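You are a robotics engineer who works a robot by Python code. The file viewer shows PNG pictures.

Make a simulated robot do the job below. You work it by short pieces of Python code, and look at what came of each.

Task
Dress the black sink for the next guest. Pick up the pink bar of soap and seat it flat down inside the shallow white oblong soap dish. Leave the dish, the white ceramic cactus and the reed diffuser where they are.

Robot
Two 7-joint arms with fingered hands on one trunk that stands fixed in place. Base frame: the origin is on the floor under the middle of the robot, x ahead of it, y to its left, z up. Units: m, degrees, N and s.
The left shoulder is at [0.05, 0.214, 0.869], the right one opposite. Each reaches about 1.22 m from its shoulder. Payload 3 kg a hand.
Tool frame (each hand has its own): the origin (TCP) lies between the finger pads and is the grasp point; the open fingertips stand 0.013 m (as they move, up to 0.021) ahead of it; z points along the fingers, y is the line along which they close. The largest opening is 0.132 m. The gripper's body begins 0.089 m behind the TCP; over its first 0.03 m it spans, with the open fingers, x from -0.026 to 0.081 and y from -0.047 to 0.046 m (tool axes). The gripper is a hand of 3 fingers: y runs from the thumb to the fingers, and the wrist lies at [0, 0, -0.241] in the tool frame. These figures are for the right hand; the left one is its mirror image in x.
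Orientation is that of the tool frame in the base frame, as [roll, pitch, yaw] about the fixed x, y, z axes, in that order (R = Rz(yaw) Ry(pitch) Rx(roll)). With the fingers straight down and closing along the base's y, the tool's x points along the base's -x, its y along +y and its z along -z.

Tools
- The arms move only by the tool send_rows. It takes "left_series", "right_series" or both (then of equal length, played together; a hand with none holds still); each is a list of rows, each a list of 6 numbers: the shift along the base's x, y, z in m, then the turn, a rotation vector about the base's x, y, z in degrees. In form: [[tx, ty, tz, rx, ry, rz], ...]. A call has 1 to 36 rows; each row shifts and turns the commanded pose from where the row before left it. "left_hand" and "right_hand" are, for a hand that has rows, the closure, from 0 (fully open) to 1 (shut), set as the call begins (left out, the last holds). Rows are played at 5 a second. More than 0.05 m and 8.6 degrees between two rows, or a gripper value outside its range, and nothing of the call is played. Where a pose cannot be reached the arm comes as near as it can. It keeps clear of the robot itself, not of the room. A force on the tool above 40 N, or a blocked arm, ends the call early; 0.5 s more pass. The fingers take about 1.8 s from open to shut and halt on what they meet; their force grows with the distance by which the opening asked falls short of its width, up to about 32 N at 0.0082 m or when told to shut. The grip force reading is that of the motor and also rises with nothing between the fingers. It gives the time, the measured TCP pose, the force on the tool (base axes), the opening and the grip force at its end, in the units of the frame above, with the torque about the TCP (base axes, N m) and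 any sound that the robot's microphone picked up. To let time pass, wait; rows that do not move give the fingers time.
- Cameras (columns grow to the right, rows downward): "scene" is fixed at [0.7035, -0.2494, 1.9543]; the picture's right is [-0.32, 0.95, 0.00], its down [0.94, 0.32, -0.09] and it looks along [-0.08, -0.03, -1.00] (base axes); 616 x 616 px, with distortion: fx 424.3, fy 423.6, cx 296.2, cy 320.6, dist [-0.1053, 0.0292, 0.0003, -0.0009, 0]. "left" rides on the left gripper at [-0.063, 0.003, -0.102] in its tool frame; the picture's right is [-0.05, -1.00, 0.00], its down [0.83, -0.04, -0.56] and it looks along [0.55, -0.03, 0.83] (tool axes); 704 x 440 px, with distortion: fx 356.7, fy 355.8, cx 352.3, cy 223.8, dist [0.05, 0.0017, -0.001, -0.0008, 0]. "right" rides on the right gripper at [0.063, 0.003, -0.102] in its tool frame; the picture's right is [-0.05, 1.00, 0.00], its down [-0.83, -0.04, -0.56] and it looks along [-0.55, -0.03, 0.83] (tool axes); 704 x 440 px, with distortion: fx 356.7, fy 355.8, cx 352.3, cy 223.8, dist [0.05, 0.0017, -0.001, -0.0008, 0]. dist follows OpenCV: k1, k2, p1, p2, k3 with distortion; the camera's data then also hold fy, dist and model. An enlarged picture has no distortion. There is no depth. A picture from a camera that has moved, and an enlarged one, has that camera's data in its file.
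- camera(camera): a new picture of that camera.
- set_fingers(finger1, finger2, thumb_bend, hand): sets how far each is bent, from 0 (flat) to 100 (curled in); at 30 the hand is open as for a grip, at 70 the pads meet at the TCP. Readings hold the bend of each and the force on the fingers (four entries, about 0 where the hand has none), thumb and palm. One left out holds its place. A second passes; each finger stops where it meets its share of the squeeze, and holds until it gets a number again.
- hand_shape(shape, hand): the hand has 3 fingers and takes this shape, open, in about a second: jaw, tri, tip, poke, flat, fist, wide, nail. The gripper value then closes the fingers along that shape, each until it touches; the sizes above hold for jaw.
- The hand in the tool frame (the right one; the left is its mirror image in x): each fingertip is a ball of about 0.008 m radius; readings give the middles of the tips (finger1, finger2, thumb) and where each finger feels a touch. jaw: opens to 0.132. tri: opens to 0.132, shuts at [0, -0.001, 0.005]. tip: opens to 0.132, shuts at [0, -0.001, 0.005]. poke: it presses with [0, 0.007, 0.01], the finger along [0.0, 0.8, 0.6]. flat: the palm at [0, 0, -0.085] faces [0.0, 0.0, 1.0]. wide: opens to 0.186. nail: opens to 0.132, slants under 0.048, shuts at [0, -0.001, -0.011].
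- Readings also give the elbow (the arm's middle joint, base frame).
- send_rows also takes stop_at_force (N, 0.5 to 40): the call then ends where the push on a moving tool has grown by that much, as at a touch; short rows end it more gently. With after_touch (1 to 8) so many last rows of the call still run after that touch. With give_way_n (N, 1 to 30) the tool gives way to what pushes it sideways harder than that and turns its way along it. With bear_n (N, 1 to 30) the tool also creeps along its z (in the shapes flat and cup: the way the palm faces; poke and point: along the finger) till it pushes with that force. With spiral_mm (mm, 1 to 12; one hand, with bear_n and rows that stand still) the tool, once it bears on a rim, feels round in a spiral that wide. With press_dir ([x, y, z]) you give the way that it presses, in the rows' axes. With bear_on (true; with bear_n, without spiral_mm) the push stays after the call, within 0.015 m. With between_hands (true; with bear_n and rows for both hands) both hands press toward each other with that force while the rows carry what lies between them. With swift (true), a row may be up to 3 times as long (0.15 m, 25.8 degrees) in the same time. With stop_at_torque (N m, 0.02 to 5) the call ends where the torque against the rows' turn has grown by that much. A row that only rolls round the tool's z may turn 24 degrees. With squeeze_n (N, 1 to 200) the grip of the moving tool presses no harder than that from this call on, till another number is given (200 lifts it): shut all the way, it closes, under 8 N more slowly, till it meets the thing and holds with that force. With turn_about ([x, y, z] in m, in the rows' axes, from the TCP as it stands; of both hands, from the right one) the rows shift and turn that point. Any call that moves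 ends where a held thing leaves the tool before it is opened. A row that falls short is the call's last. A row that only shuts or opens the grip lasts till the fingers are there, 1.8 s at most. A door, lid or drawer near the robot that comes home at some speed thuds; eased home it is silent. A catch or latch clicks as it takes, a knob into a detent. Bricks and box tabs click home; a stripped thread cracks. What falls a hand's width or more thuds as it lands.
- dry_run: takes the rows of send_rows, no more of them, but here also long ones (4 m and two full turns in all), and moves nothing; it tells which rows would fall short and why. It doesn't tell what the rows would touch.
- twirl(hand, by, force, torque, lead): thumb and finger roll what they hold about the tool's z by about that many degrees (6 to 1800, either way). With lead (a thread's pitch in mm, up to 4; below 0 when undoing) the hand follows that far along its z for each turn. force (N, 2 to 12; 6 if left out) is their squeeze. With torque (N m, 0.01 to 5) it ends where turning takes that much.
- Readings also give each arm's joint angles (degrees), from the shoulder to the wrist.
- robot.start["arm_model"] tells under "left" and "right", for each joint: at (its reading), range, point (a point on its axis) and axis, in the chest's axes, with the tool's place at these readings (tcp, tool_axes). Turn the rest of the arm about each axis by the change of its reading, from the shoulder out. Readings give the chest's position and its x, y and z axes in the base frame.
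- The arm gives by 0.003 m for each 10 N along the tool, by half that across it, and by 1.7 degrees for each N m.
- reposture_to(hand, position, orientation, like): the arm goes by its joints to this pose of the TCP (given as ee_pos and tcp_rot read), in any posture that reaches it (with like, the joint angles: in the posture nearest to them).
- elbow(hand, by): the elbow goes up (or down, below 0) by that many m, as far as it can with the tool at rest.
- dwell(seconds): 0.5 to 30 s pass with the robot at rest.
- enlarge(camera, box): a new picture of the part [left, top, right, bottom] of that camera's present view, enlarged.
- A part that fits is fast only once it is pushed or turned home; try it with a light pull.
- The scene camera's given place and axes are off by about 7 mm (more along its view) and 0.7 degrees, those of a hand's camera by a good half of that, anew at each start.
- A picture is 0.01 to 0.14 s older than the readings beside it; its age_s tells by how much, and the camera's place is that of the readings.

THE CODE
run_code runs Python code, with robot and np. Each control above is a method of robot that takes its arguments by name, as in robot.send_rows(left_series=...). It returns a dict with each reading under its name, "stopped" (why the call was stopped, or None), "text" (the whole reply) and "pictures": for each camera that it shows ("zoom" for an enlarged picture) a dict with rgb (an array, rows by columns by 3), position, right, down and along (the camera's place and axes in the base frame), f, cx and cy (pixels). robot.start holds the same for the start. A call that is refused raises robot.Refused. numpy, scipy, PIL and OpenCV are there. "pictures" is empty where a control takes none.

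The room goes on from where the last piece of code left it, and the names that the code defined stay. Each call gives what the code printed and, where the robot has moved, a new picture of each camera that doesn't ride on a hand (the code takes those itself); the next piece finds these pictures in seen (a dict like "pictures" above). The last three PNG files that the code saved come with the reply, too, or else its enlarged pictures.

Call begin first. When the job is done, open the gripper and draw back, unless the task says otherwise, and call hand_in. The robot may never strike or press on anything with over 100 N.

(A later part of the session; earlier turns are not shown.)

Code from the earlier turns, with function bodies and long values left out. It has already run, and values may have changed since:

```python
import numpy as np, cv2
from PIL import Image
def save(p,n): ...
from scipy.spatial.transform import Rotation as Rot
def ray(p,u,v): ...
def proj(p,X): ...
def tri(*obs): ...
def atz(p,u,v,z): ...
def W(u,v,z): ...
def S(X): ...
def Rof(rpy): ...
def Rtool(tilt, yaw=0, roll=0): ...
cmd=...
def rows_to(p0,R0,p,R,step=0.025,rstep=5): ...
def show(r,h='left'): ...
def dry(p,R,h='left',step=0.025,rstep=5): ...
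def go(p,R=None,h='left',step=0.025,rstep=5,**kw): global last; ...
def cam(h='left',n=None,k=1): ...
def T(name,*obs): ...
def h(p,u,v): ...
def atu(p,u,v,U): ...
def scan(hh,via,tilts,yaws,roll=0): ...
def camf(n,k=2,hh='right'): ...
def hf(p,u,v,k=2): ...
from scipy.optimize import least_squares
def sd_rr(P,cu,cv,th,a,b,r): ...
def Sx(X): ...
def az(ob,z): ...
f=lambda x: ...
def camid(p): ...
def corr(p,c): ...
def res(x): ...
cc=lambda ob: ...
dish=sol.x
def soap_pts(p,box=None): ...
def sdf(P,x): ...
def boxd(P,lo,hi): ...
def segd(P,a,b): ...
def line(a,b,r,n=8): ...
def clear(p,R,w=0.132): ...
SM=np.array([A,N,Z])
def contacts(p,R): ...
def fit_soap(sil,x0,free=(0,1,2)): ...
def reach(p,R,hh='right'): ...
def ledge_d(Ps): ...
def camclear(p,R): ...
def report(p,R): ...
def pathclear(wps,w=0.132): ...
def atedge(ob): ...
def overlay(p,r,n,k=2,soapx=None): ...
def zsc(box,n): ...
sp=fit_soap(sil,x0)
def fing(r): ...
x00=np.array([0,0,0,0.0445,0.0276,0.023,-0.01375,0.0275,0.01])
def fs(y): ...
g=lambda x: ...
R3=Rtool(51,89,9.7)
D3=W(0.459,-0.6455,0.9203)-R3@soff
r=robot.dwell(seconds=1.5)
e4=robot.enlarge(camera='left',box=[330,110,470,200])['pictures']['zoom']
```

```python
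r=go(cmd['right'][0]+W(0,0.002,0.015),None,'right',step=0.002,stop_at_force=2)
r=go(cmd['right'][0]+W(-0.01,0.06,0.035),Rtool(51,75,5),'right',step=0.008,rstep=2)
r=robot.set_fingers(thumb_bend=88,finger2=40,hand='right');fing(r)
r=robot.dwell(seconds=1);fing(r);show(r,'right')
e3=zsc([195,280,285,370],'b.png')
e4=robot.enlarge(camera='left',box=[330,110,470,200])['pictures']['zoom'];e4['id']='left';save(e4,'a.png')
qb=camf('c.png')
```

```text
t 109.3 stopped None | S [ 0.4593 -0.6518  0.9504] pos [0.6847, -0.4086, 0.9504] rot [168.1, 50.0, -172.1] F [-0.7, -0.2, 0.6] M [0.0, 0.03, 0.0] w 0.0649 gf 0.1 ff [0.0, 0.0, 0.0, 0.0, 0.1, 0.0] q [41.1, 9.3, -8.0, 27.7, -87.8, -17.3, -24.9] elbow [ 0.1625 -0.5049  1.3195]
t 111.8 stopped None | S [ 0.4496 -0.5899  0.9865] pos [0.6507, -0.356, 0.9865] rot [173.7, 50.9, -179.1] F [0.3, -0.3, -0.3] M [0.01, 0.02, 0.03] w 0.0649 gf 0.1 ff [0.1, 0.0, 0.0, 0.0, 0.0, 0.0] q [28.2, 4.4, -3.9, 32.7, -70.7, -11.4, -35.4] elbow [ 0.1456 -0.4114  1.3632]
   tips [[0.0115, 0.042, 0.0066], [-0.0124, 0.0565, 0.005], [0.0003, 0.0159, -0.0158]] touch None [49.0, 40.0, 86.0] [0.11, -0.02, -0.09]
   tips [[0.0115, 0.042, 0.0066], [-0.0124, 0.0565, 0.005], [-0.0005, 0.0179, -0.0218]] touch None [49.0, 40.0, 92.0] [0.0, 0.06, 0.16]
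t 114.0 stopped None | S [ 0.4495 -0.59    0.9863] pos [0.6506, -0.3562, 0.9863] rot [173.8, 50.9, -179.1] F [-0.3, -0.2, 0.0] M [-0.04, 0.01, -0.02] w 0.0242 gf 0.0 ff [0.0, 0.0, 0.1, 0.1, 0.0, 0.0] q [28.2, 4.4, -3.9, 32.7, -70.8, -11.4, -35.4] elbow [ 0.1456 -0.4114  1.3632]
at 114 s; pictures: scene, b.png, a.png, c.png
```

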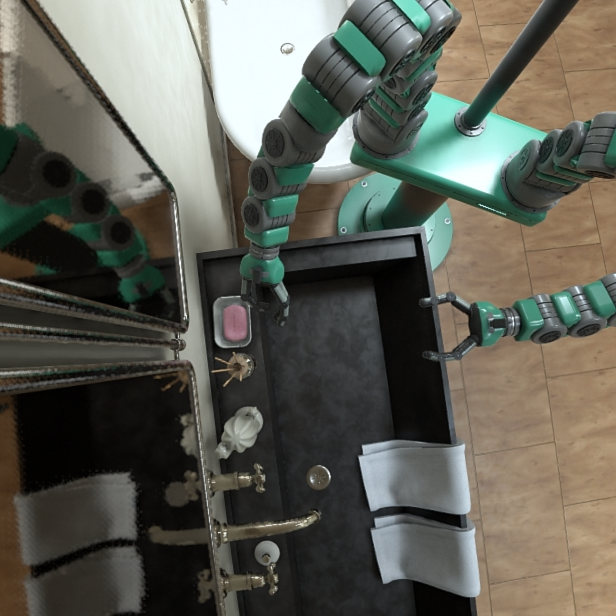

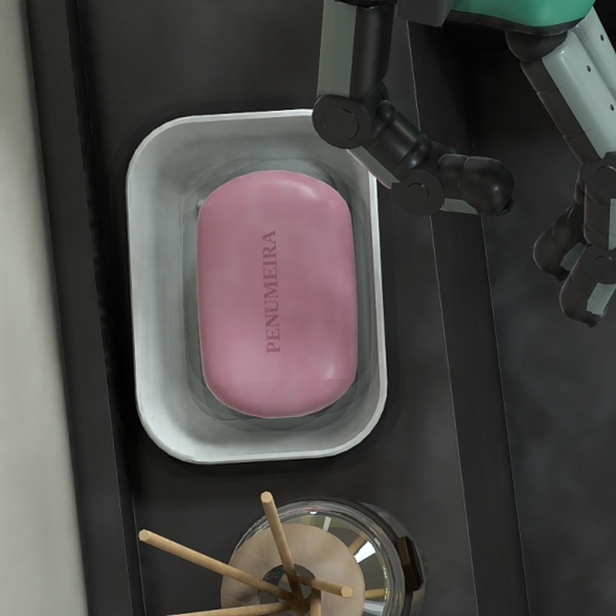

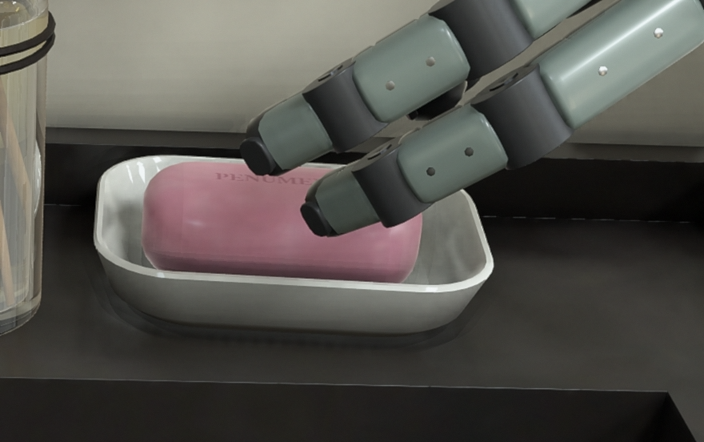

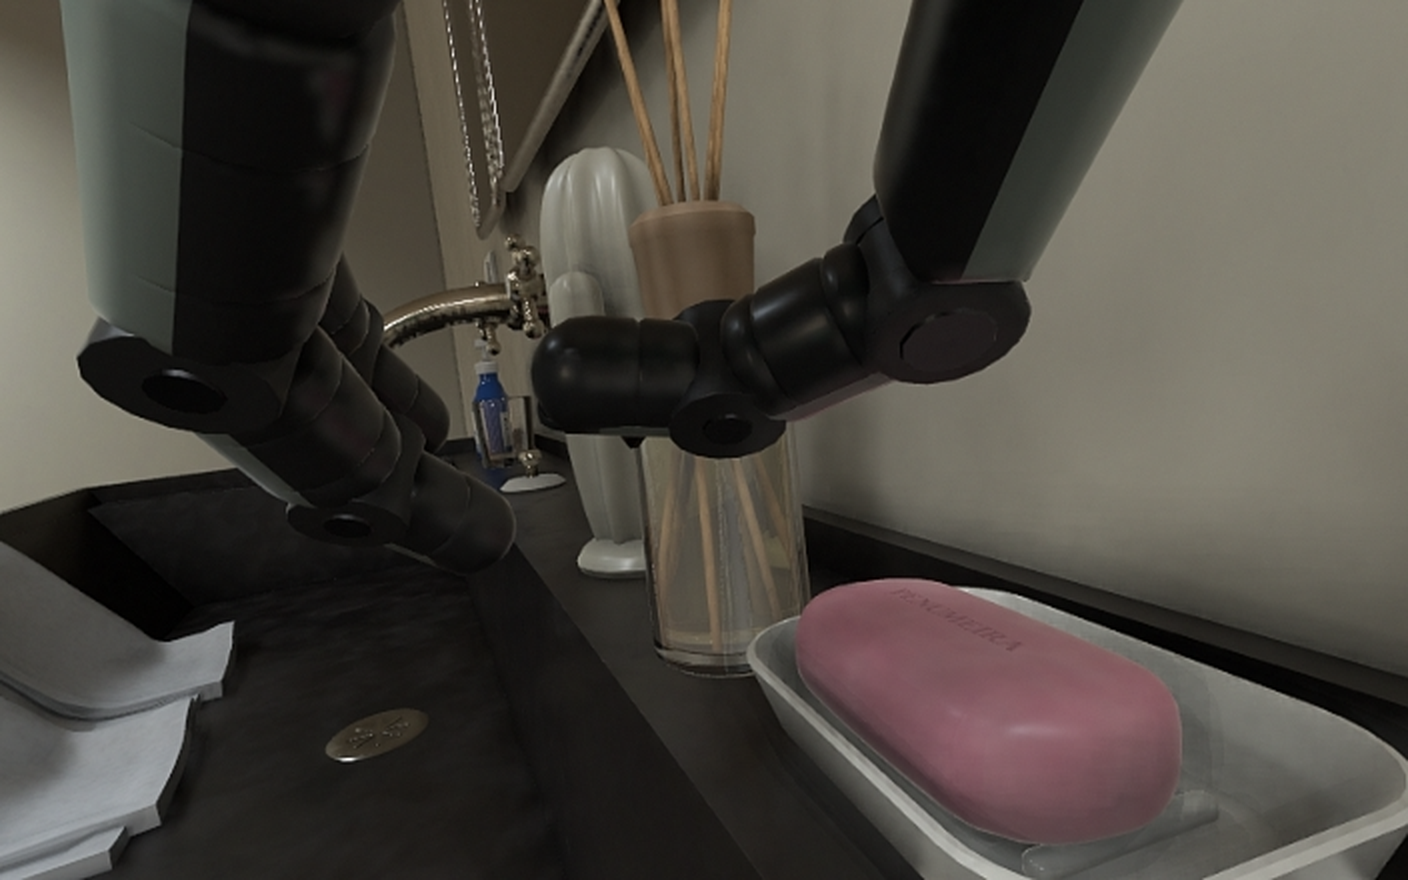

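```python
rim=[(e3,*x) for x in [(185,116),(250,112),(150,133),(127,175),(130,270),(136,400),(152,441),(195,463),(270,462),(335,456),(372,432),(387,390),(381,260)]]
obs=[cc(o) for o in rim];dn=least_squares(g,dish[:6],x_scale=0.01).x;print('dish now',dn.round(4))
sil=[(e3,*x) for x in [(197,235),(203,203),(230,178),(270,170),(315,177),(345,200),(355,250),(358,360),(348,392),(315,413),(275,418),(235,409),(208,385),(200,320)]]
x0=sp.copy();x0[:3]=[0.46,-0.654,0];x0[6]=0.9065;sn=fit_soap(sil,x0)
tip1=np.array([0.0115,0.042,0.0066]);R4=Rtool(51,80,0)
def tipgo(u,v,z,**k):
    r=go(W(u,v,z)-R4@tip1,R4,'right',**k);print('   tip',S(np.array(r['right_ee_pos'])+Rof(r['right_tcp_rot'])@np.array(r['right_fingertips'][0])));return r
pt=W(0.459,dn[1]+0.033,0.9245)-R4@tip1
print('tcp',S(pt),'cam',camclear(pt,R4),'thumb',S(pt+R4@np.array([0,0.0179,-0.0218])),'thumb joint',S(pt+R4@np.array([0,-0.006,-0.02])),'f2',S(pt+R4@np.array([-0.0124,0.0565,0.005])),'wrist',S(pt+R4@np.array([0,0,-0.241])))
r=tipgo(0.459,sn[1]+0.042,0.95,step=0.006,rstep=2,stop_at_force=3)
r=tipgo(0.459,sn[1]+0.042,0.9325,step=0.002,stop_at_force=1.5)
e3=zsc([195,280,285,370],'b.png')
qb=camf('c.png')
```

```text
dish now [ 0.4575 -0.6581 -0.0265  0.0623  0.0445  0.0247]
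[ 0.4608 -0.6508 -0.0315  0.0445  0.0276  0.023   0.9065  0.0275  0.01  ] yaw -1.8 res 0.0012
tcp [ 0.4538 -0.6669  0.9376] cam 0.0327 thumb [ 0.4402 -0.6463  0.9513] thumb joint [ 0.4374 -0.6701  0.9502] f2 [ 0.4751 -0.6133  0.9441] wrist [ 0.2693 -0.6343  1.0893]
t 117.0 stopped None | S [ 0.4527 -0.6499  0.9651] pos [0.6779, -0.4096, 0.9651] rot [179.9, 50.8, -166.0] F [-0.3, -0.4, 0.2] M [-0.04, -0.02, -0.05] w 0.026 gf 0.0 ff [0.0, 0.0, 0.0, 0.0, 0.1, 0.0] q [37.2, 7.5, -7.1, 29.5, -80.6, -14.6, -34.3] elbow [ 0.1588 -0.4679  1.3374]
   tip [ 0.4578 -0.6082  0.9521]
t 119.3 stopped None | S [ 0.4535 -0.6511  0.946 ] pos [0.6791, -0.4104, 0.946] rot [179.9, 50.8, -166.1] F [-0.2, -0.6, -0.3] M [0.01, -0.01, -0.01] w 0.0264 gf 0.0 ff [0.0, 0.0, 0.0, 0.0, 0.0, 0.1] q [36.7, 8.1, -6.6, 29.8, -77.7, -14.4, -38.6] elbow [ 0.1641 -0.4782  1.3252]
   tip [ 0.4587 -0.6094  0.933 ]
at 119 s; pictures: scene, b.png, c.png
```

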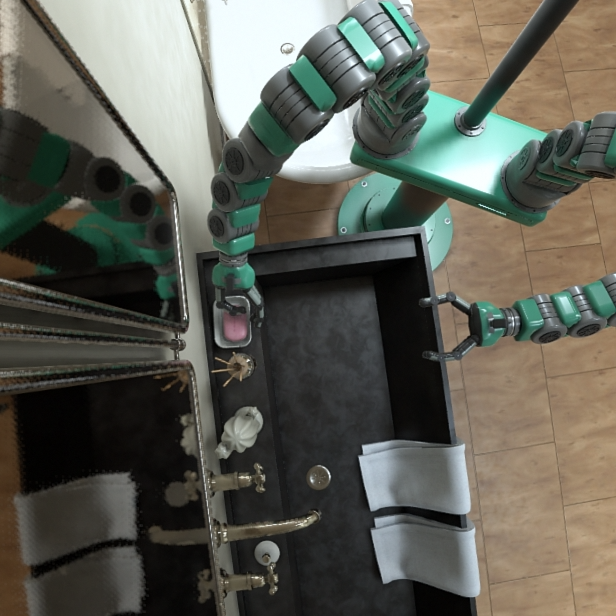

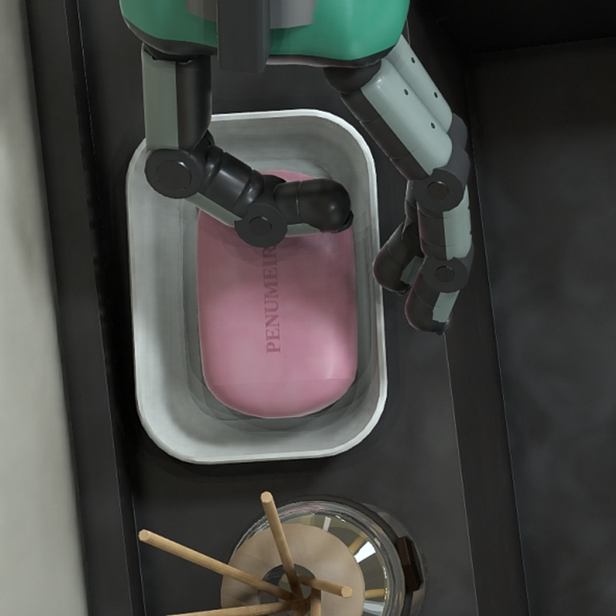

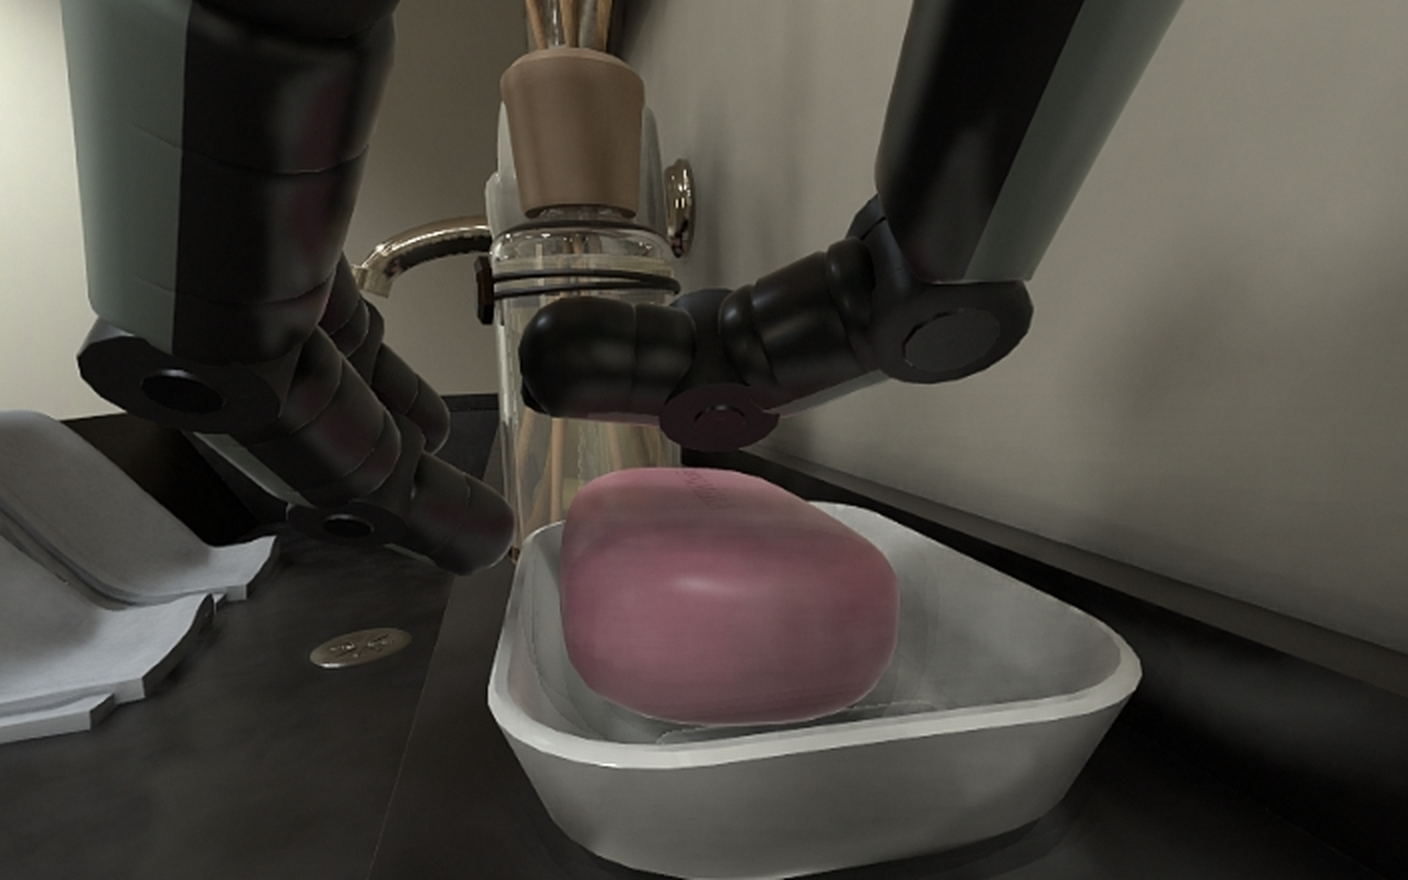

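```python
r=tipgo(0.460,-0.614,0.931,step=0.001,stop_at_force=2)
if not r['stopped']: r=tipgo(0.461,-0.6245,0.9295,step=0.001,stop_at_force=2)
if not r['stopped']: r=tipgo(0.461,-0.6245,0.9235,step=0.0007,stop_at_force=1.5)
r=robot.dwell(seconds=0.5);show(r,'right');fing(r)
e3=zsc([195,280,285,370],'b.png')
qb=camf('c.png')
```

```text
t 121.0 stopped None | S [ 0.4535 -0.6564  0.9461] pos [0.6813, -0.4152, 0.9461] rot [179.9, 50.8, -166.1] F [0.3, 0.6, -0.6] M [-0.05, 0.0, -0.03] w 0.0264 gf 0.1 ff [0.1, 0.1, 0.0, 0.1, 0.1, 0.0] q [37.2, 8.3, -6.7, 29.5, -78.3, -14.4, -37.9] elbow [ 0.1665 -0.4833  1.3265]
   tip [ 0.4587 -0.6147  0.9331]
t 123.7 stopped None | S [ 0.4546 -0.6664  0.9439] pos [0.6864, -0.4239, 0.9439] rot [179.9, 50.7, -166.1] F [0.7, -0.2, 0.4] M [0.02, 0.0, 0.0] w 0.0257 gf 0.3 ff [0.3, 0.1, 0.0, 0.0, 0.0, 0.0] q [38.2, 8.7, -7.0, 28.9, -79.4, -14.6, -36.6] elbow [ 0.162  -0.4891  1.3221]
   tip [ 0.4598 -0.6247  0.9309]
t 126.4 stopped stopped in row 9 (right hand): the force on the tool changed by as much as was asked; the commanded pose now lies on the row's line, as far along as the tool got | S [ 0.4551 -0.666   0.9382] pos [0.6866, -0.4233, 0.9382] rot [-179.9, 50.8, -166.1] F [-0.1, -1.5, 0.9] M [0.01, 0.04, 0.01] w 0.0254 gf 0.9 ff [1.6, 0.0, 0.1, 0.1, 0.0, 0.1] q [37.5, 8.9, -5.9, 29.0, -79.7, -14.1, -38.1] elbow [ 0.1634 -0.4957  1.3187]
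time: 126.4
left_ee_pos: [0.5735, -0.0074, 1.0911]
left_tcp_rot: [-176.4, 88.0, 117.5]
left_ft_force: [-0.5, -0.3, -0.5]
left_moment: [0.02, -0.01, 0.01]
left_gripper_width: 0.0884
left_grasp_force: 0.0
left_shape: jaw
left_bend: [43.0, 43.0, 44.0]
left_finger forces: [0.0, 0.1, 0.0, 0.0, 0.0, 0.0]
left_fingertips: [[-0.0122, 0.0521, 0.0052], [0.0112, 0.0524, 0.0065], [0.0001, -0.0538, 0.0037]]
left_joint angles: [5.6, 7.3, 30.2, 33.8, 58.4, 13.2, -61.8]
left_elbow: [0.3149, 0.4117, 1.2323]
right_ee_pos: [0.6866, -0.4233, 0.9382]
right_tcp_rot: [-179.9, 50.8, -166.1]
right_ft_force: [-0.1, -1.5, 0.9]
right_moment: [0.01, 0.04, 0.01]
right_gripper_width: 0.0254
right_grasp_force: 0.9
right_shape: fingers
right_bend: [49.0, 40.0, 90.0]
right_finger forces: [1.6, 0.0, 0.1, 0.1, 0.0, 0.1]
right_fingertips: [[0.0124, 0.043, 0.0061], [-0.0124, 0.0565, 0.005], [0.0004, 0.0196, -0.0254]]
right_touch: [[0.0164, 0.0477, 0.0088], -, -]
right_joint angles: [37.5, 8.9, -5.9, 29.0, -79.7, -14.1, -38.1]
right_elbow: [0.3509, -0.3864, 1.3187]
right joints allow a turn about the tool's z of: [210.0, -150.0]
chest position: [0.0, 0.0008, 0.9544]
chest axes: [[1.0, 0.0, 0.0], [0.0, 1.0, 0.0], [0.0, 0.0, 1.0]]
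stopped in row 9 (right hand): the force on the tool changed by as much as was asked; the commanded pose now lies on the row's line, as far along as the tool got
   tip [ 0.4596 -0.6231  0.9247]
t 126.9 stopped None | S [ 0.4552 -0.666   0.938 ] pos [0.6867, -0.4233, 0.938] rot [180.0, 50.7, -166.1] F [-0.2, -0.8, 0.4] M [-0.02, 0.02, 0.01] w 0.0259 gf 0.2 ff [0.6, 0.0, 0.0, 0.0, 0.0, 0.0] q [37.5, 9.0, -5.9, 29.0, -79.7, -14.1, -38.1] elbow [ 0.1634 -0.4957  1.3187]
   tips [[0.0115, 0.0426, 0.0054], [-0.0124, 0.0565, 0.005], [0.0004, 0.0193, -0.026]] touch [[0.015, 0.0468, 0.009], None, None] [49.0, 40.0, 92.0] [-0.65, -0.4, 1.02]
at 127 s; pictures: scene, b.png, c.png
```

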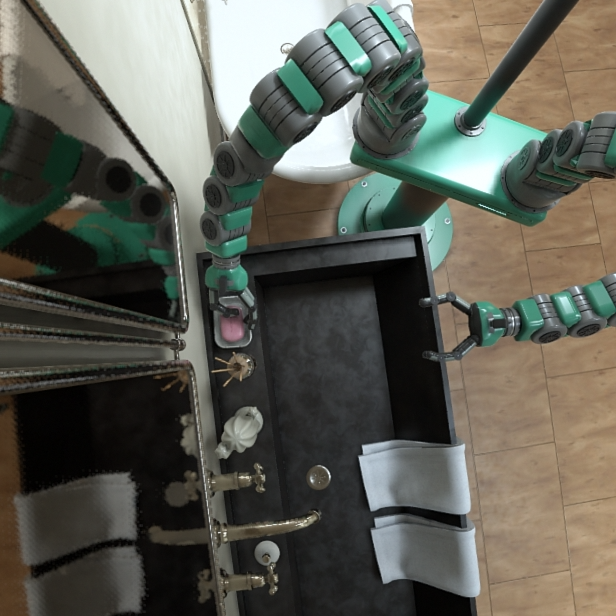

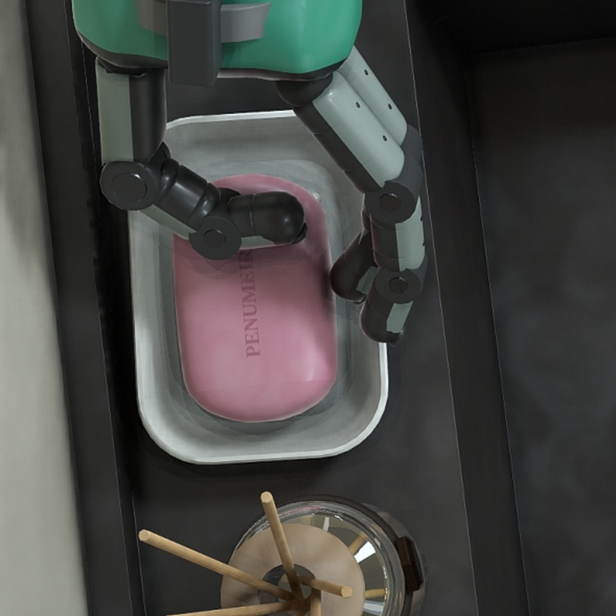

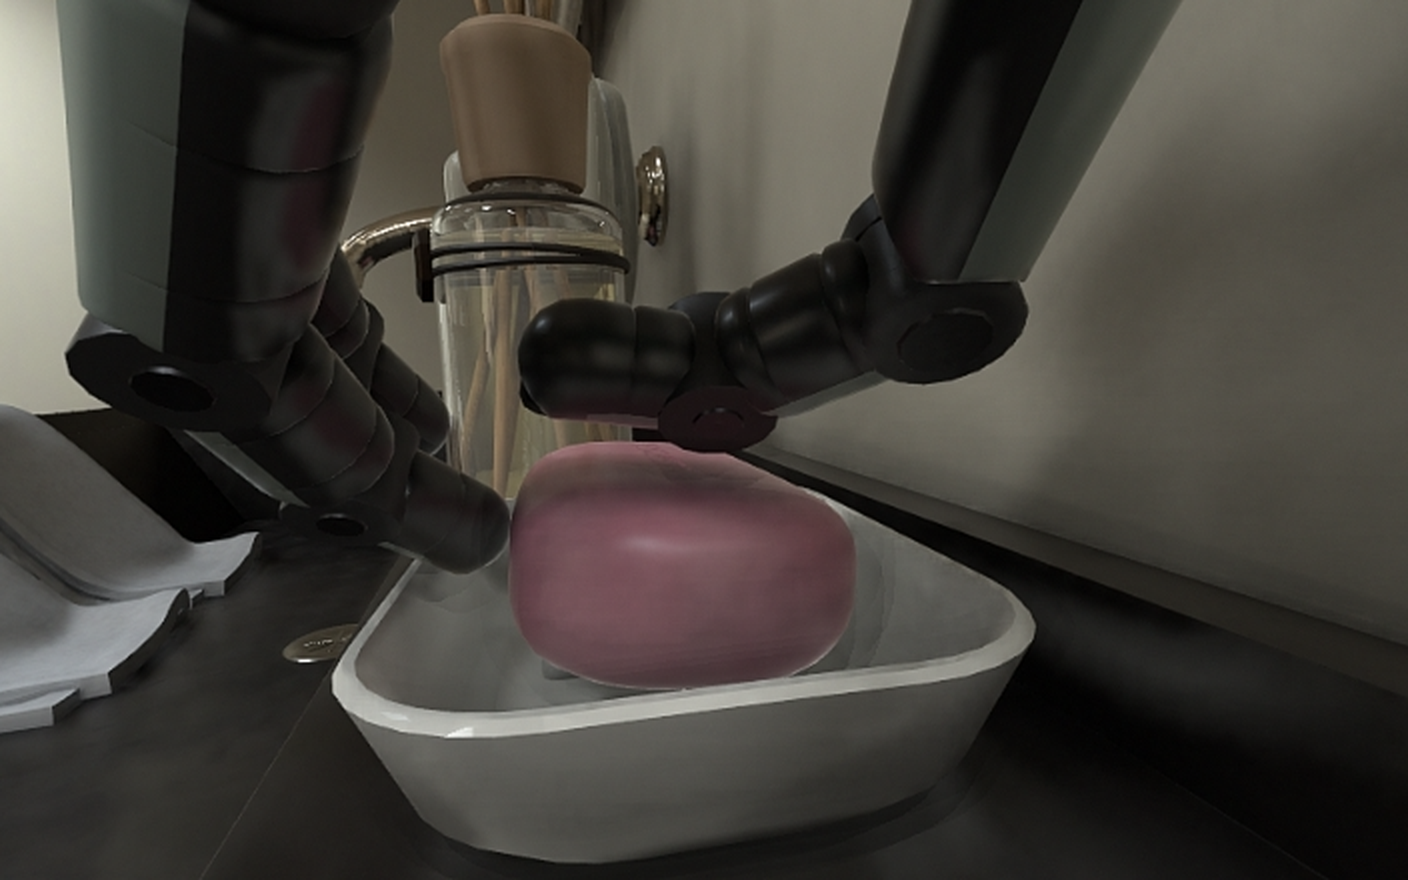

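```python
r=go(cmd['right'][0]+W(0.0005,0.0125,-0.0005),None,'right',step=0.001,stop_at_force=4)
r=robot.dwell(seconds=0.5);show(r,'right');fing(r)
e3=zsc([195,280,285,370],'b.png')
e4=robot.enlarge(camera='left',box=[330,110,470,200])['pictures']['zoom'];e4['id']='left';save(e4,'a.png')
qb=camf('c.png')
```

```text
t 128.4 stopped stopped in row 5 (right hand): the force on the tool changed by as much as was asked; the commanded pose now lies on the row's line, as far along as the tool got | S [ 0.4546 -0.6646  0.9402] pos [0.6856, -0.4222, 0.9402] rot [180.0, 50.8, -166.1] F [0.7, -1.6, 2.1] M [0.1, 0.0, 0.04] w 0.0273 gf 0.6 ff [2.3, 0.1, 0.0, 0.1, 0.0, 0.0] q [37.3, 8.8, -5.9, 29.2, -79.4, -14.1, -38.3] elbow [ 0.1653 -0.4929  1.3204]
time: 128.4
left_ee_pos: [0.5735, -0.0074, 1.091]
left_tcp_rot: [-176.3, 88.1, 117.6]
left_ft_force: [0.3, 0.5, -0.3]
left_moment: [0.0, 0.04, -0.03]
left_gripper_width: 0.0884
left_grasp_force: 0.0
left_shape: jaw
left_bend: [43.0, 43.0, 44.0]
left_finger forces: [0.0, 0.0, 0.1, 0.0, 0.0, 0.1]
left_fingertips: [[-0.0122, 0.0521, 0.0052], [0.0112, 0.0524, 0.0065], [0.0001, -0.0538, 0.0037]]
left_joint angles: [5.6, 7.3, 30.2, 33.8, 58.4, 13.2, -61.8]
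left_elbow: [0.3149, 0.4117, 1.2323]
right_ee_pos: [0.6856, -0.4222, 0.9402]
right_tcp_rot: [180.0, 50.8, -166.1]
right_ft_force: [0.7, -1.6, 2.1]
right_moment: [0.1, 0.0, 0.04]
right_gripper_width: 0.0273
right_grasp_force: 0.6
right_shape: fingers
right_bend: [47.0, 40.0, 91.0]
right_finger forces: [2.3, 0.1, 0.0, 0.1, 0.0, 0.0]
right_fingertips: [[0.0125, 0.0469, 0.0028], [-0.0124, 0.0565, 0.005], [0.0002, 0.0197, -0.0268]]
right_touch: [[0.0159, 0.0506, 0.0101], -, -]
right_joint angles: [37.3, 8.8, -5.9, 29.2, -79.4, -14.1, -38.3]
right_elbow: [0.3515, -0.3831, 1.3204]
right joints allow a turn about the tool's z of: [210.0, -150.0]
chest position: [0.0, 0.0008, 0.9544]
chest axes: [[1.0, 0.0, 0.0], [0.0, 1.0, 0.0], [0.0, 0.0, 1.0]]
stopped in row 5 (right hand): the force on the tool changed by as much as was asked; the commanded pose now lies on the row's line, as far along as the tool got
t 128.9 stopped None | S [ 0.4546 -0.6633  0.9401] pos [0.6851, -0.421, 0.9401] rot [-179.9, 50.7, -166.0] F [-0.3, -0.7, -0.5] M [0.0, 0.01, -0.01] w 0.0254 gf 0.1 ff [0.4, 0.1, 0.0, 0.1, 0.0, 0.0] q [37.3, 8.8, -5.8, 29.2, -79.3, -14.1, -38.6] elbow [ 0.1653 -0.4929  1.3204]
   tips [[0.0117, 0.0387, 0.0078], [-0.0124, 0.0565, 0.005], [0.0003, 0.0186, -0.0245]] touch None [51.0, 40.0, 90.0] [0.17, 0.13, 0.87]
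at 129 s; pictures: scene, b.png, a.png, c.png
```

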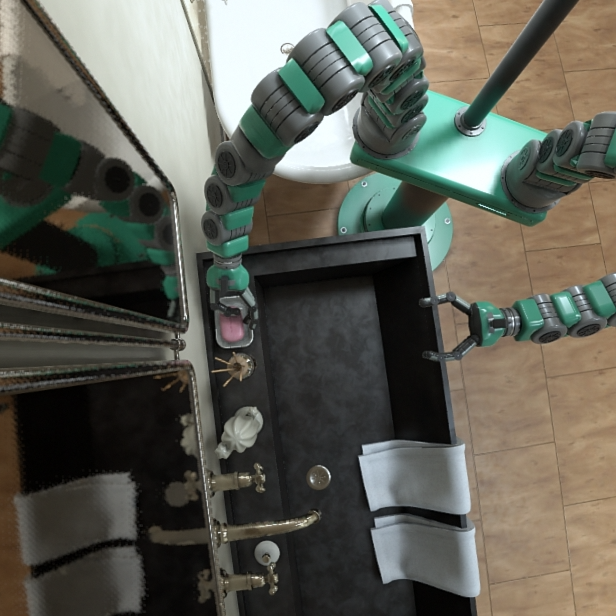

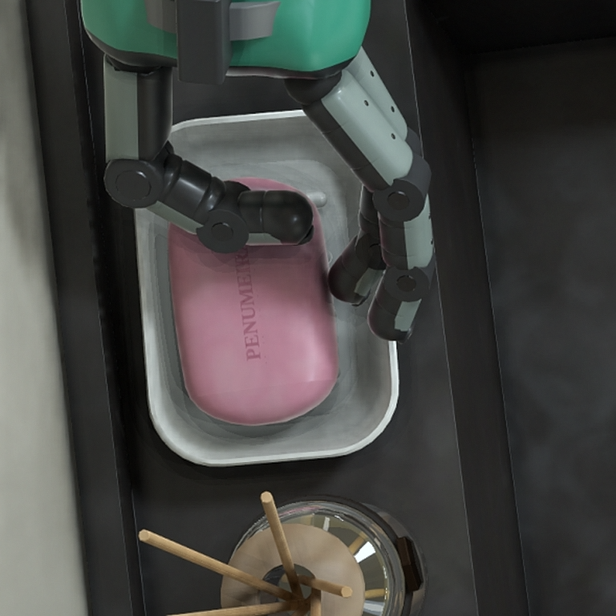

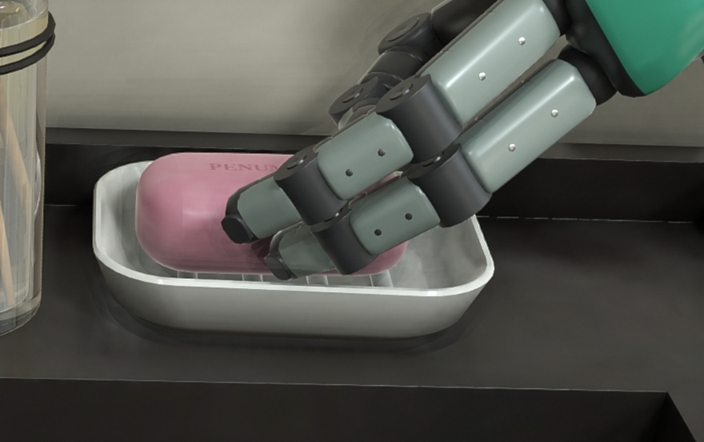

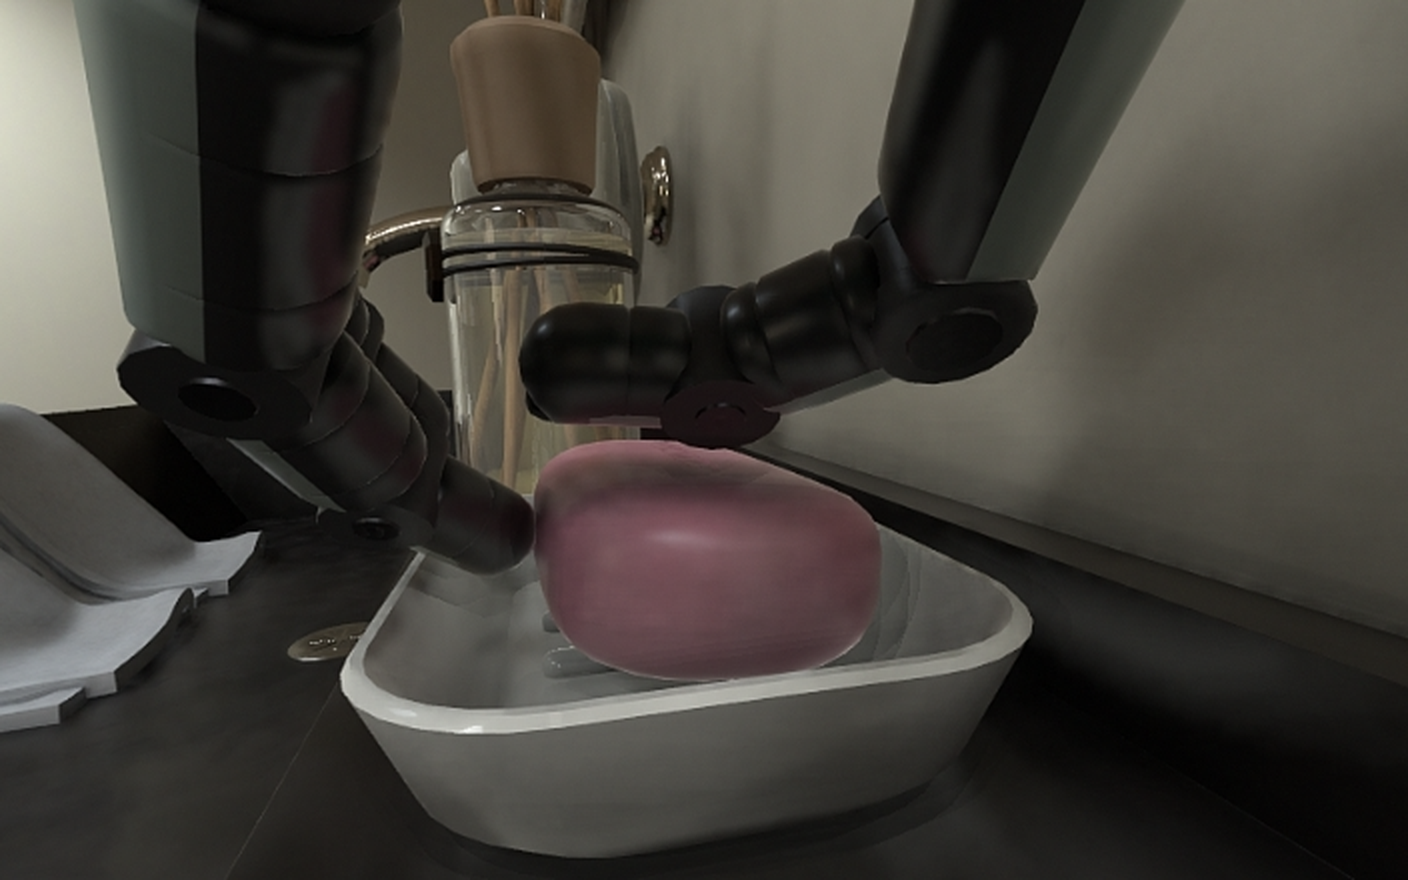

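```python
r=go(cmd['right'][0]+W(0.0,0.009,-0.001),None,'right',step=0.0006,stop_at_force=7)
fing(r)
r=robot.dwell(seconds=1.0);show(r,'right');fing(r)
e3=zsc([195,280,285,370],'b.png')
e4=robot.enlarge(camera='left',box=[330,110,470,200])['pictures']['zoom'];e4['id']='left';save(e4,'a.png')
qb=camf('c.png')
```

```text
t 132.7 stopped None | S [ 0.4553 -0.6541  0.9382] pos [0.682, -0.4124, 0.9382] rot [-179.9, 50.7, -166.0] F [0.1, 0.3, 0.2] M [0.01, -0.01, 0.04] w 0.026 gf 0.0 ff [0.3, 0.1, 0.1, 0.0, 0.0, 0.1] q [36.3, 8.6, -5.6, 29.7, -77.7, -14.0, -40.2] elbow [ 0.1637 -0.4889  1.3201]
   tips [[0.0117, 0.0387, 0.0078], [-0.0124, 0.0565, 0.005], [0.0, 0.0195, -0.0267]] touch [[0.0111, 0.0319, 0.0087], None, None] [50.0, 40.0, 89.0] None
t 133.8 stopped None | S [ 0.4554 -0.6544  0.9385] pos [0.6822, -0.4126, 0.9385] rot [-179.8, 50.8, -166.0] F [0.1, -0.9, 0.0] M [-0.02, -0.01, 0.03] w 0.0265 gf 0.0 ff [0.2, 0.0, 0.0, 0.1, 0.1, 0.1] q [36.2, 8.6, -5.6, 29.7, -77.6, -14.0, -40.3] elbow [ 0.1637 -0.4889  1.3201]
   tips [[0.0117, 0.0438, 0.0054], [-0.0124, 0.0565, 0.005], [-0.0006, 0.0195, -0.027]] touch None [49.0, 40.0, 90.0] [0.09, -0.08, 0.2]
at 134 s; pictures: scene, b.png, a.png, c.png
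```

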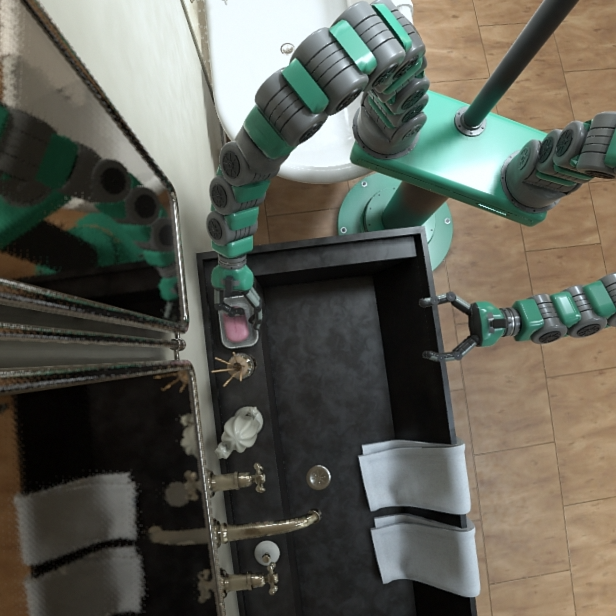

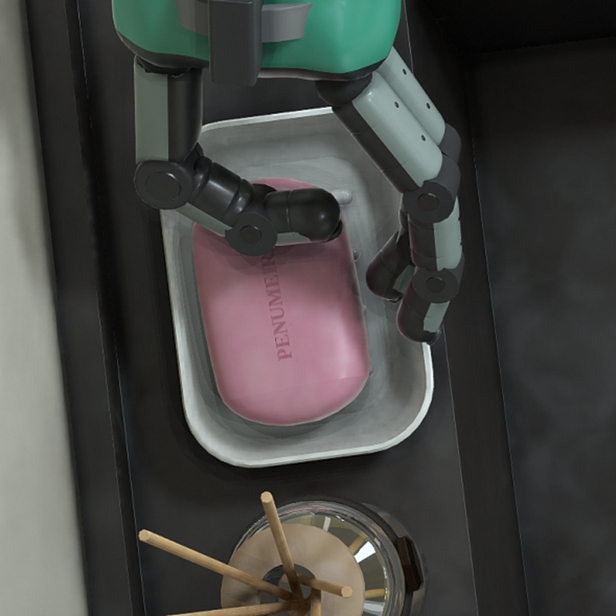

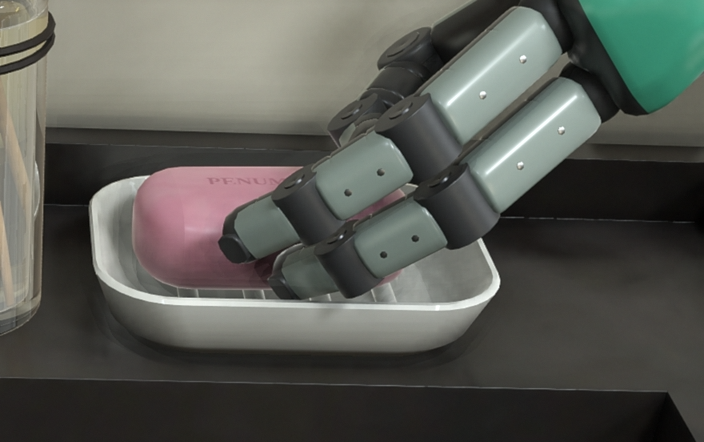

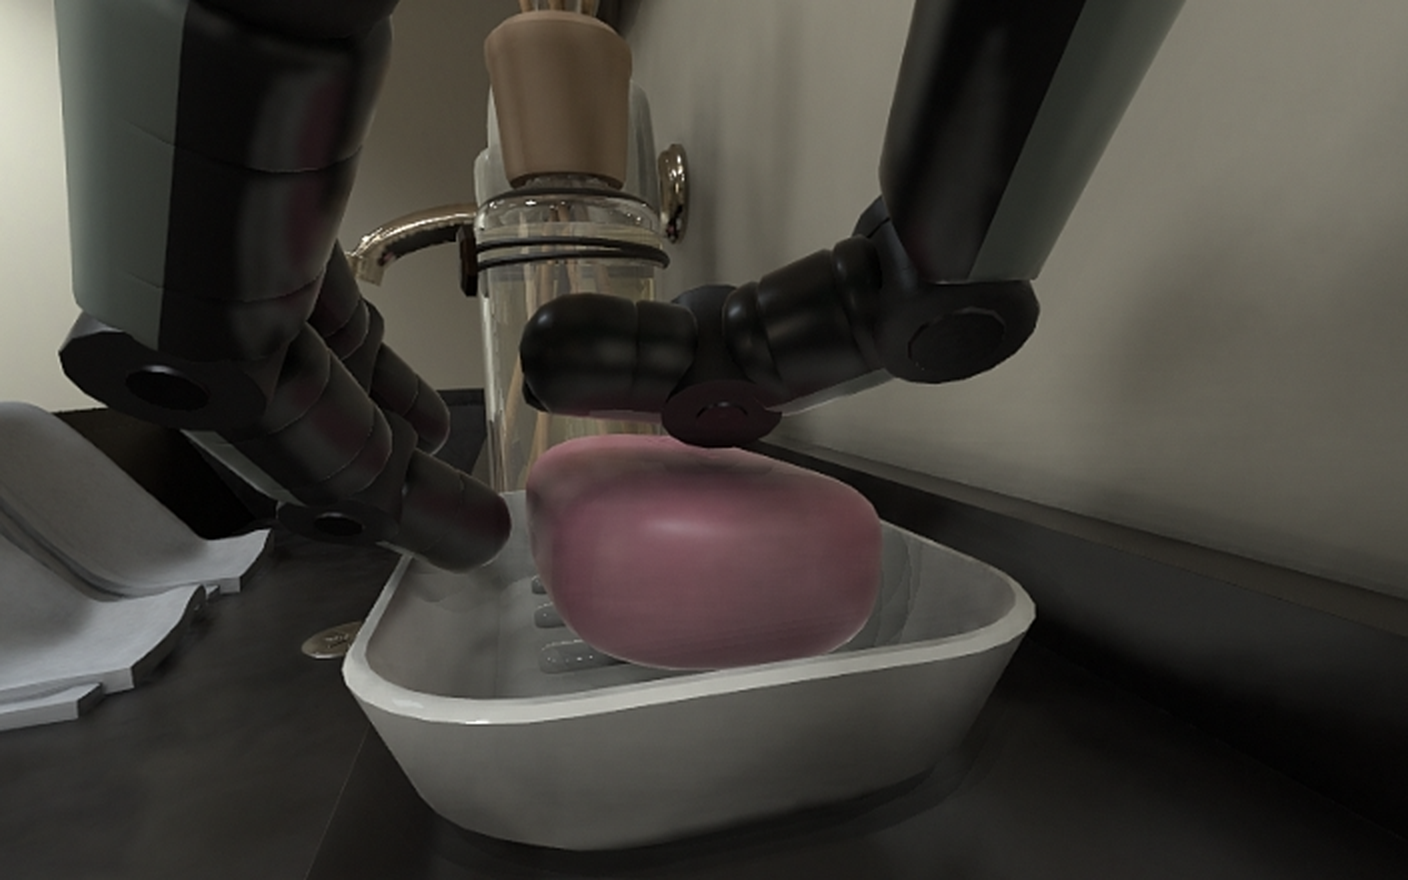

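```python
r=go(cmd['right'][0]+W(0,0.001,0.02),None,'right',step=0.003)
r=go(cmd['right'][0]+W(-0.02,0.07,0.02),Rtool(51,70,0),'right',step=0.008,rstep=2)
r=robot.dwell(seconds=1.0)
e3=zsc([195,280,285,370],'b.png')
e4=robot.enlarge(camera='left',box=[330,110,470,200])['pictures']['zoom'];e4['id']='left';save(e4,'a.png')
qb=camf('c.png')
```

```text
t 135.7 stopped None | S [ 0.4547 -0.6553  0.958 ] pos [0.6819, -0.4137, 0.958] rot [-179.8, 50.7, -166.0] F [-0.1, 0.6, 0.6] M [0.01, -0.01, -0.02] w 0.024 gf 0.0 ff [0.0, 0.0, 0.1, 0.0, 0.0, 0.0] q [36.9, 8.0, -6.5, 29.3, -80.6, -14.3, -35.2] elbow [ 0.1621 -0.478   1.332 ]
t 138.2 stopped None | S [ 0.4347 -0.5846  0.9777] pos [0.6349, -0.3573, 0.9777] rot [-179.7, 51.2, -175.7] F [0.4, -0.8, 0.4] M [0.01, 0.0, 0.04] w 0.0244 gf 0.0 ff [0.1, 0.0, 0.0, 0.0, 0.2, 0.1] q [26.4, 3.6, -6.0, 34.3, -58.4, -11.6, -45.6] elbow [ 0.1506 -0.3869  1.3593]
at 139 s; pictures: scene, b.png, a.png, c.png
```

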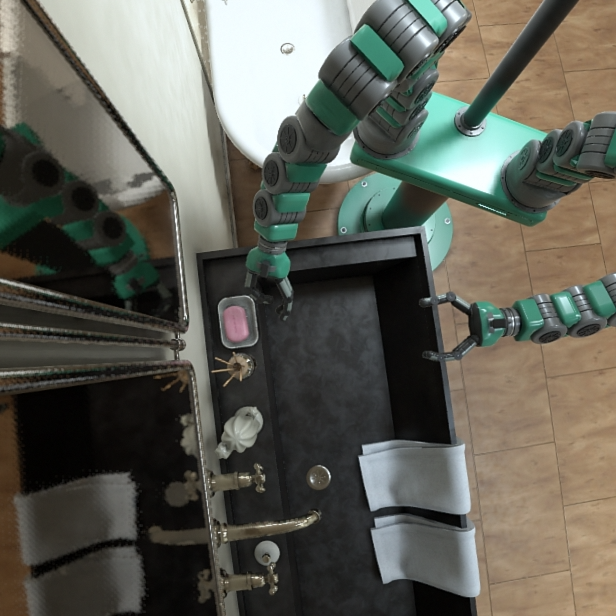

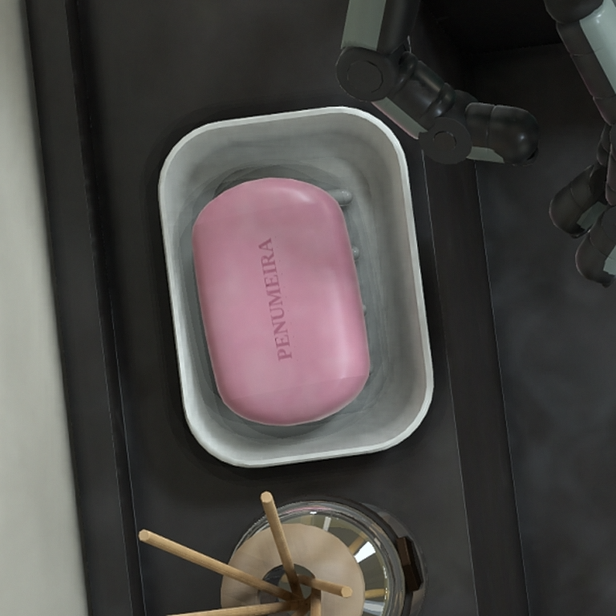

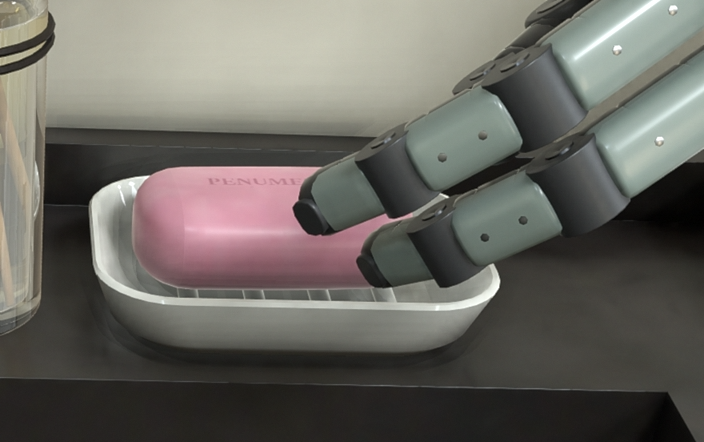

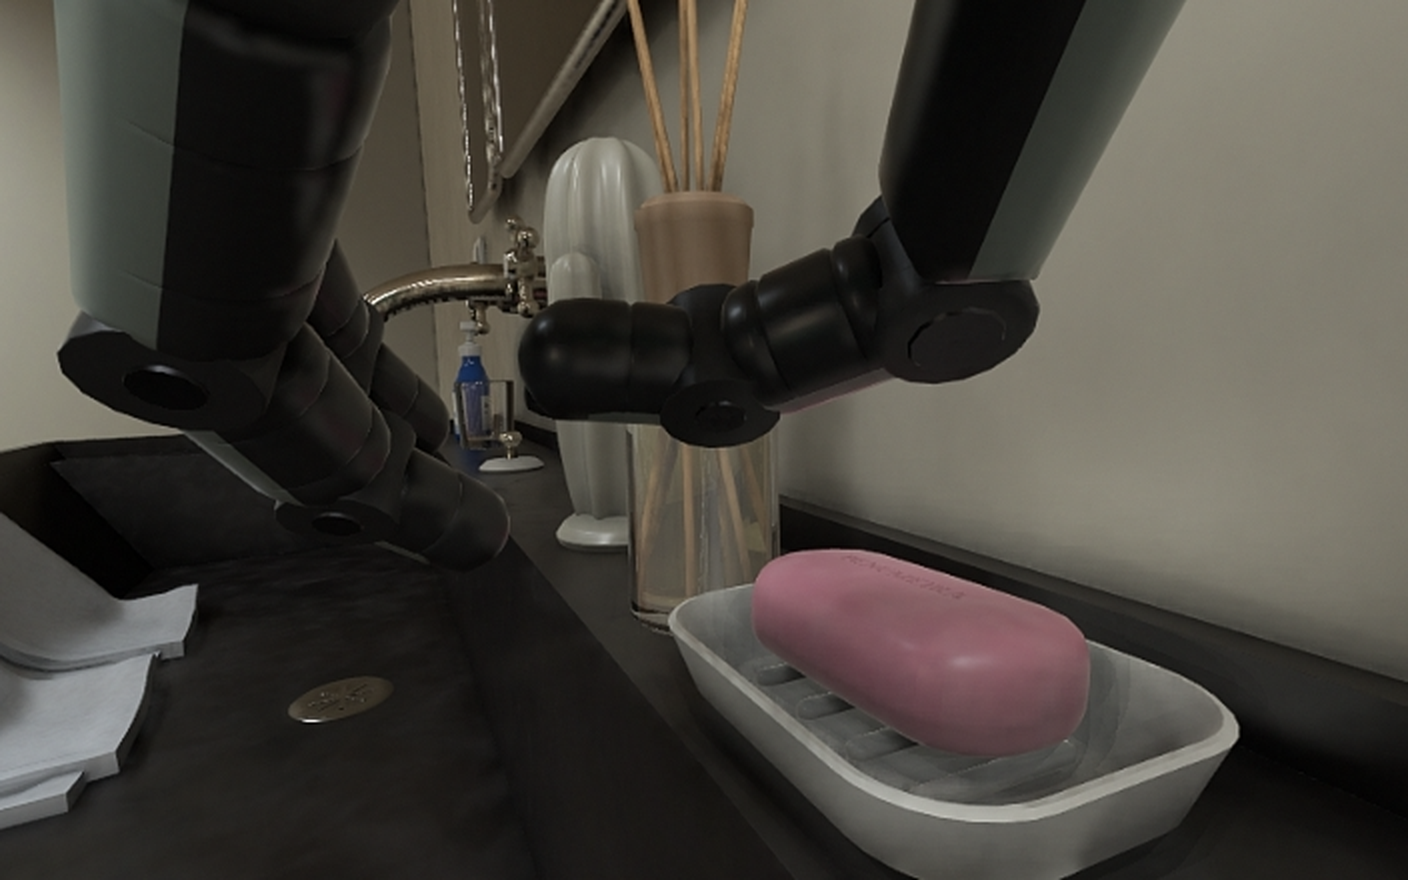

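```python
def fit6(sil,y0):
    rays=[ray(*cc(o)) for o in sil]
    def fs(y):
        Rs=Rot.from_euler('xyz',y[3:]).as_matrix();o=[]
        for a,w in rays:
            t0=(W(*y[:3])-a)@w;ts=t0+np.linspace(-0.07,0.07,281);P=((a+ts[:,None]*w)@SM.T-y[:3])@Rs
            o.append(sdf(P,x00).min())
        return np.array(o)
    sol=least_squares(fs,y0,x_scale=[0.01]*3+[0.2]*3);print(sol.x[:3].round(4),np.degrees(sol.x[3:]).round(1),np.abs(sol.fun).max().round(4));return sol.x
sil=[(e3,*x) for x in [(192,245),(197,213),(225,190),(265,178),(305,182),(335,200),(352,240),(362,310),(370,370),(358,400),(325,419),(280,426),(243,419),(219,393),(205,320)]]
sil+=[hf(qb,*x) for x in [(752,600),(758,570),(785,552),(840,549),(920,566),(1030,600),(1075,622),(1089,660),(1085,715),(1055,745),(995,756),(930,744),(850,703),(770,652)]]
sil+=[(e4,*x) for x in [(132,220),(138,188),(160,169),(200,166),(300,168),(138,255),(160,280),(185,288),(270,289),(350,288)]]
y=fit6(sil,[0.462,-0.65,0.92,0,0,0.05])
rim=[(e3,*x) for x in [(215,121),(300,109),(345,107),(385,124),(406,160),(420,270),(433,375),(420,420),(385,451),(320,461),(245,467),(205,452),(184,415),(170,300),(159,190),(175,145)]]
obs=[cc(o) for o in rim];dn=least_squares(g,dish[:6],x_scale=0.01).x;print('dish now',dn.round(4))
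r=robot.set_fingers(thumb_bend=35,finger1=35,finger2=35,hand='right') if False else None
r=go(W(0.40,-0.61,0.975),Rtool(60,82,0),'right',step=0.008,rstep=2,stop_at_force=3)
qc=robot.enlarge(camera='right',box=[170,30,400,180])['pictures']['zoom'];Image.fromarray(qc['rgb'][::-1,::-1]).save('a.png')
qb2=camf('c.png')
```

```text
[ 0.464  -0.6492  0.9229] [8.4 1.2 5.1] 0.0017
dish now [ 0.4587 -0.6445  0.039   0.0625  0.0446  0.026 ]
t 141.5 stopped None | S [ 0.3974 -0.6078  0.9729] pos [0.6102, -0.3936, 0.9729] rot [179.7, 60.3, -164.1] F [0.2, 0.6, -0.6] M [0.02, -0.03, 0.01] w 0.0266 gf 0.0 ff [0.0, 0.0, 0.0, 0.1, 0.0, 0.0] q [43.2, 5.3, -10.4, 34.4, -65.9, -21.5, -53.9] elbow [ 0.1289 -0.4496  1.3326]
at 142 s; pictures: scene, a.png, c.png
```

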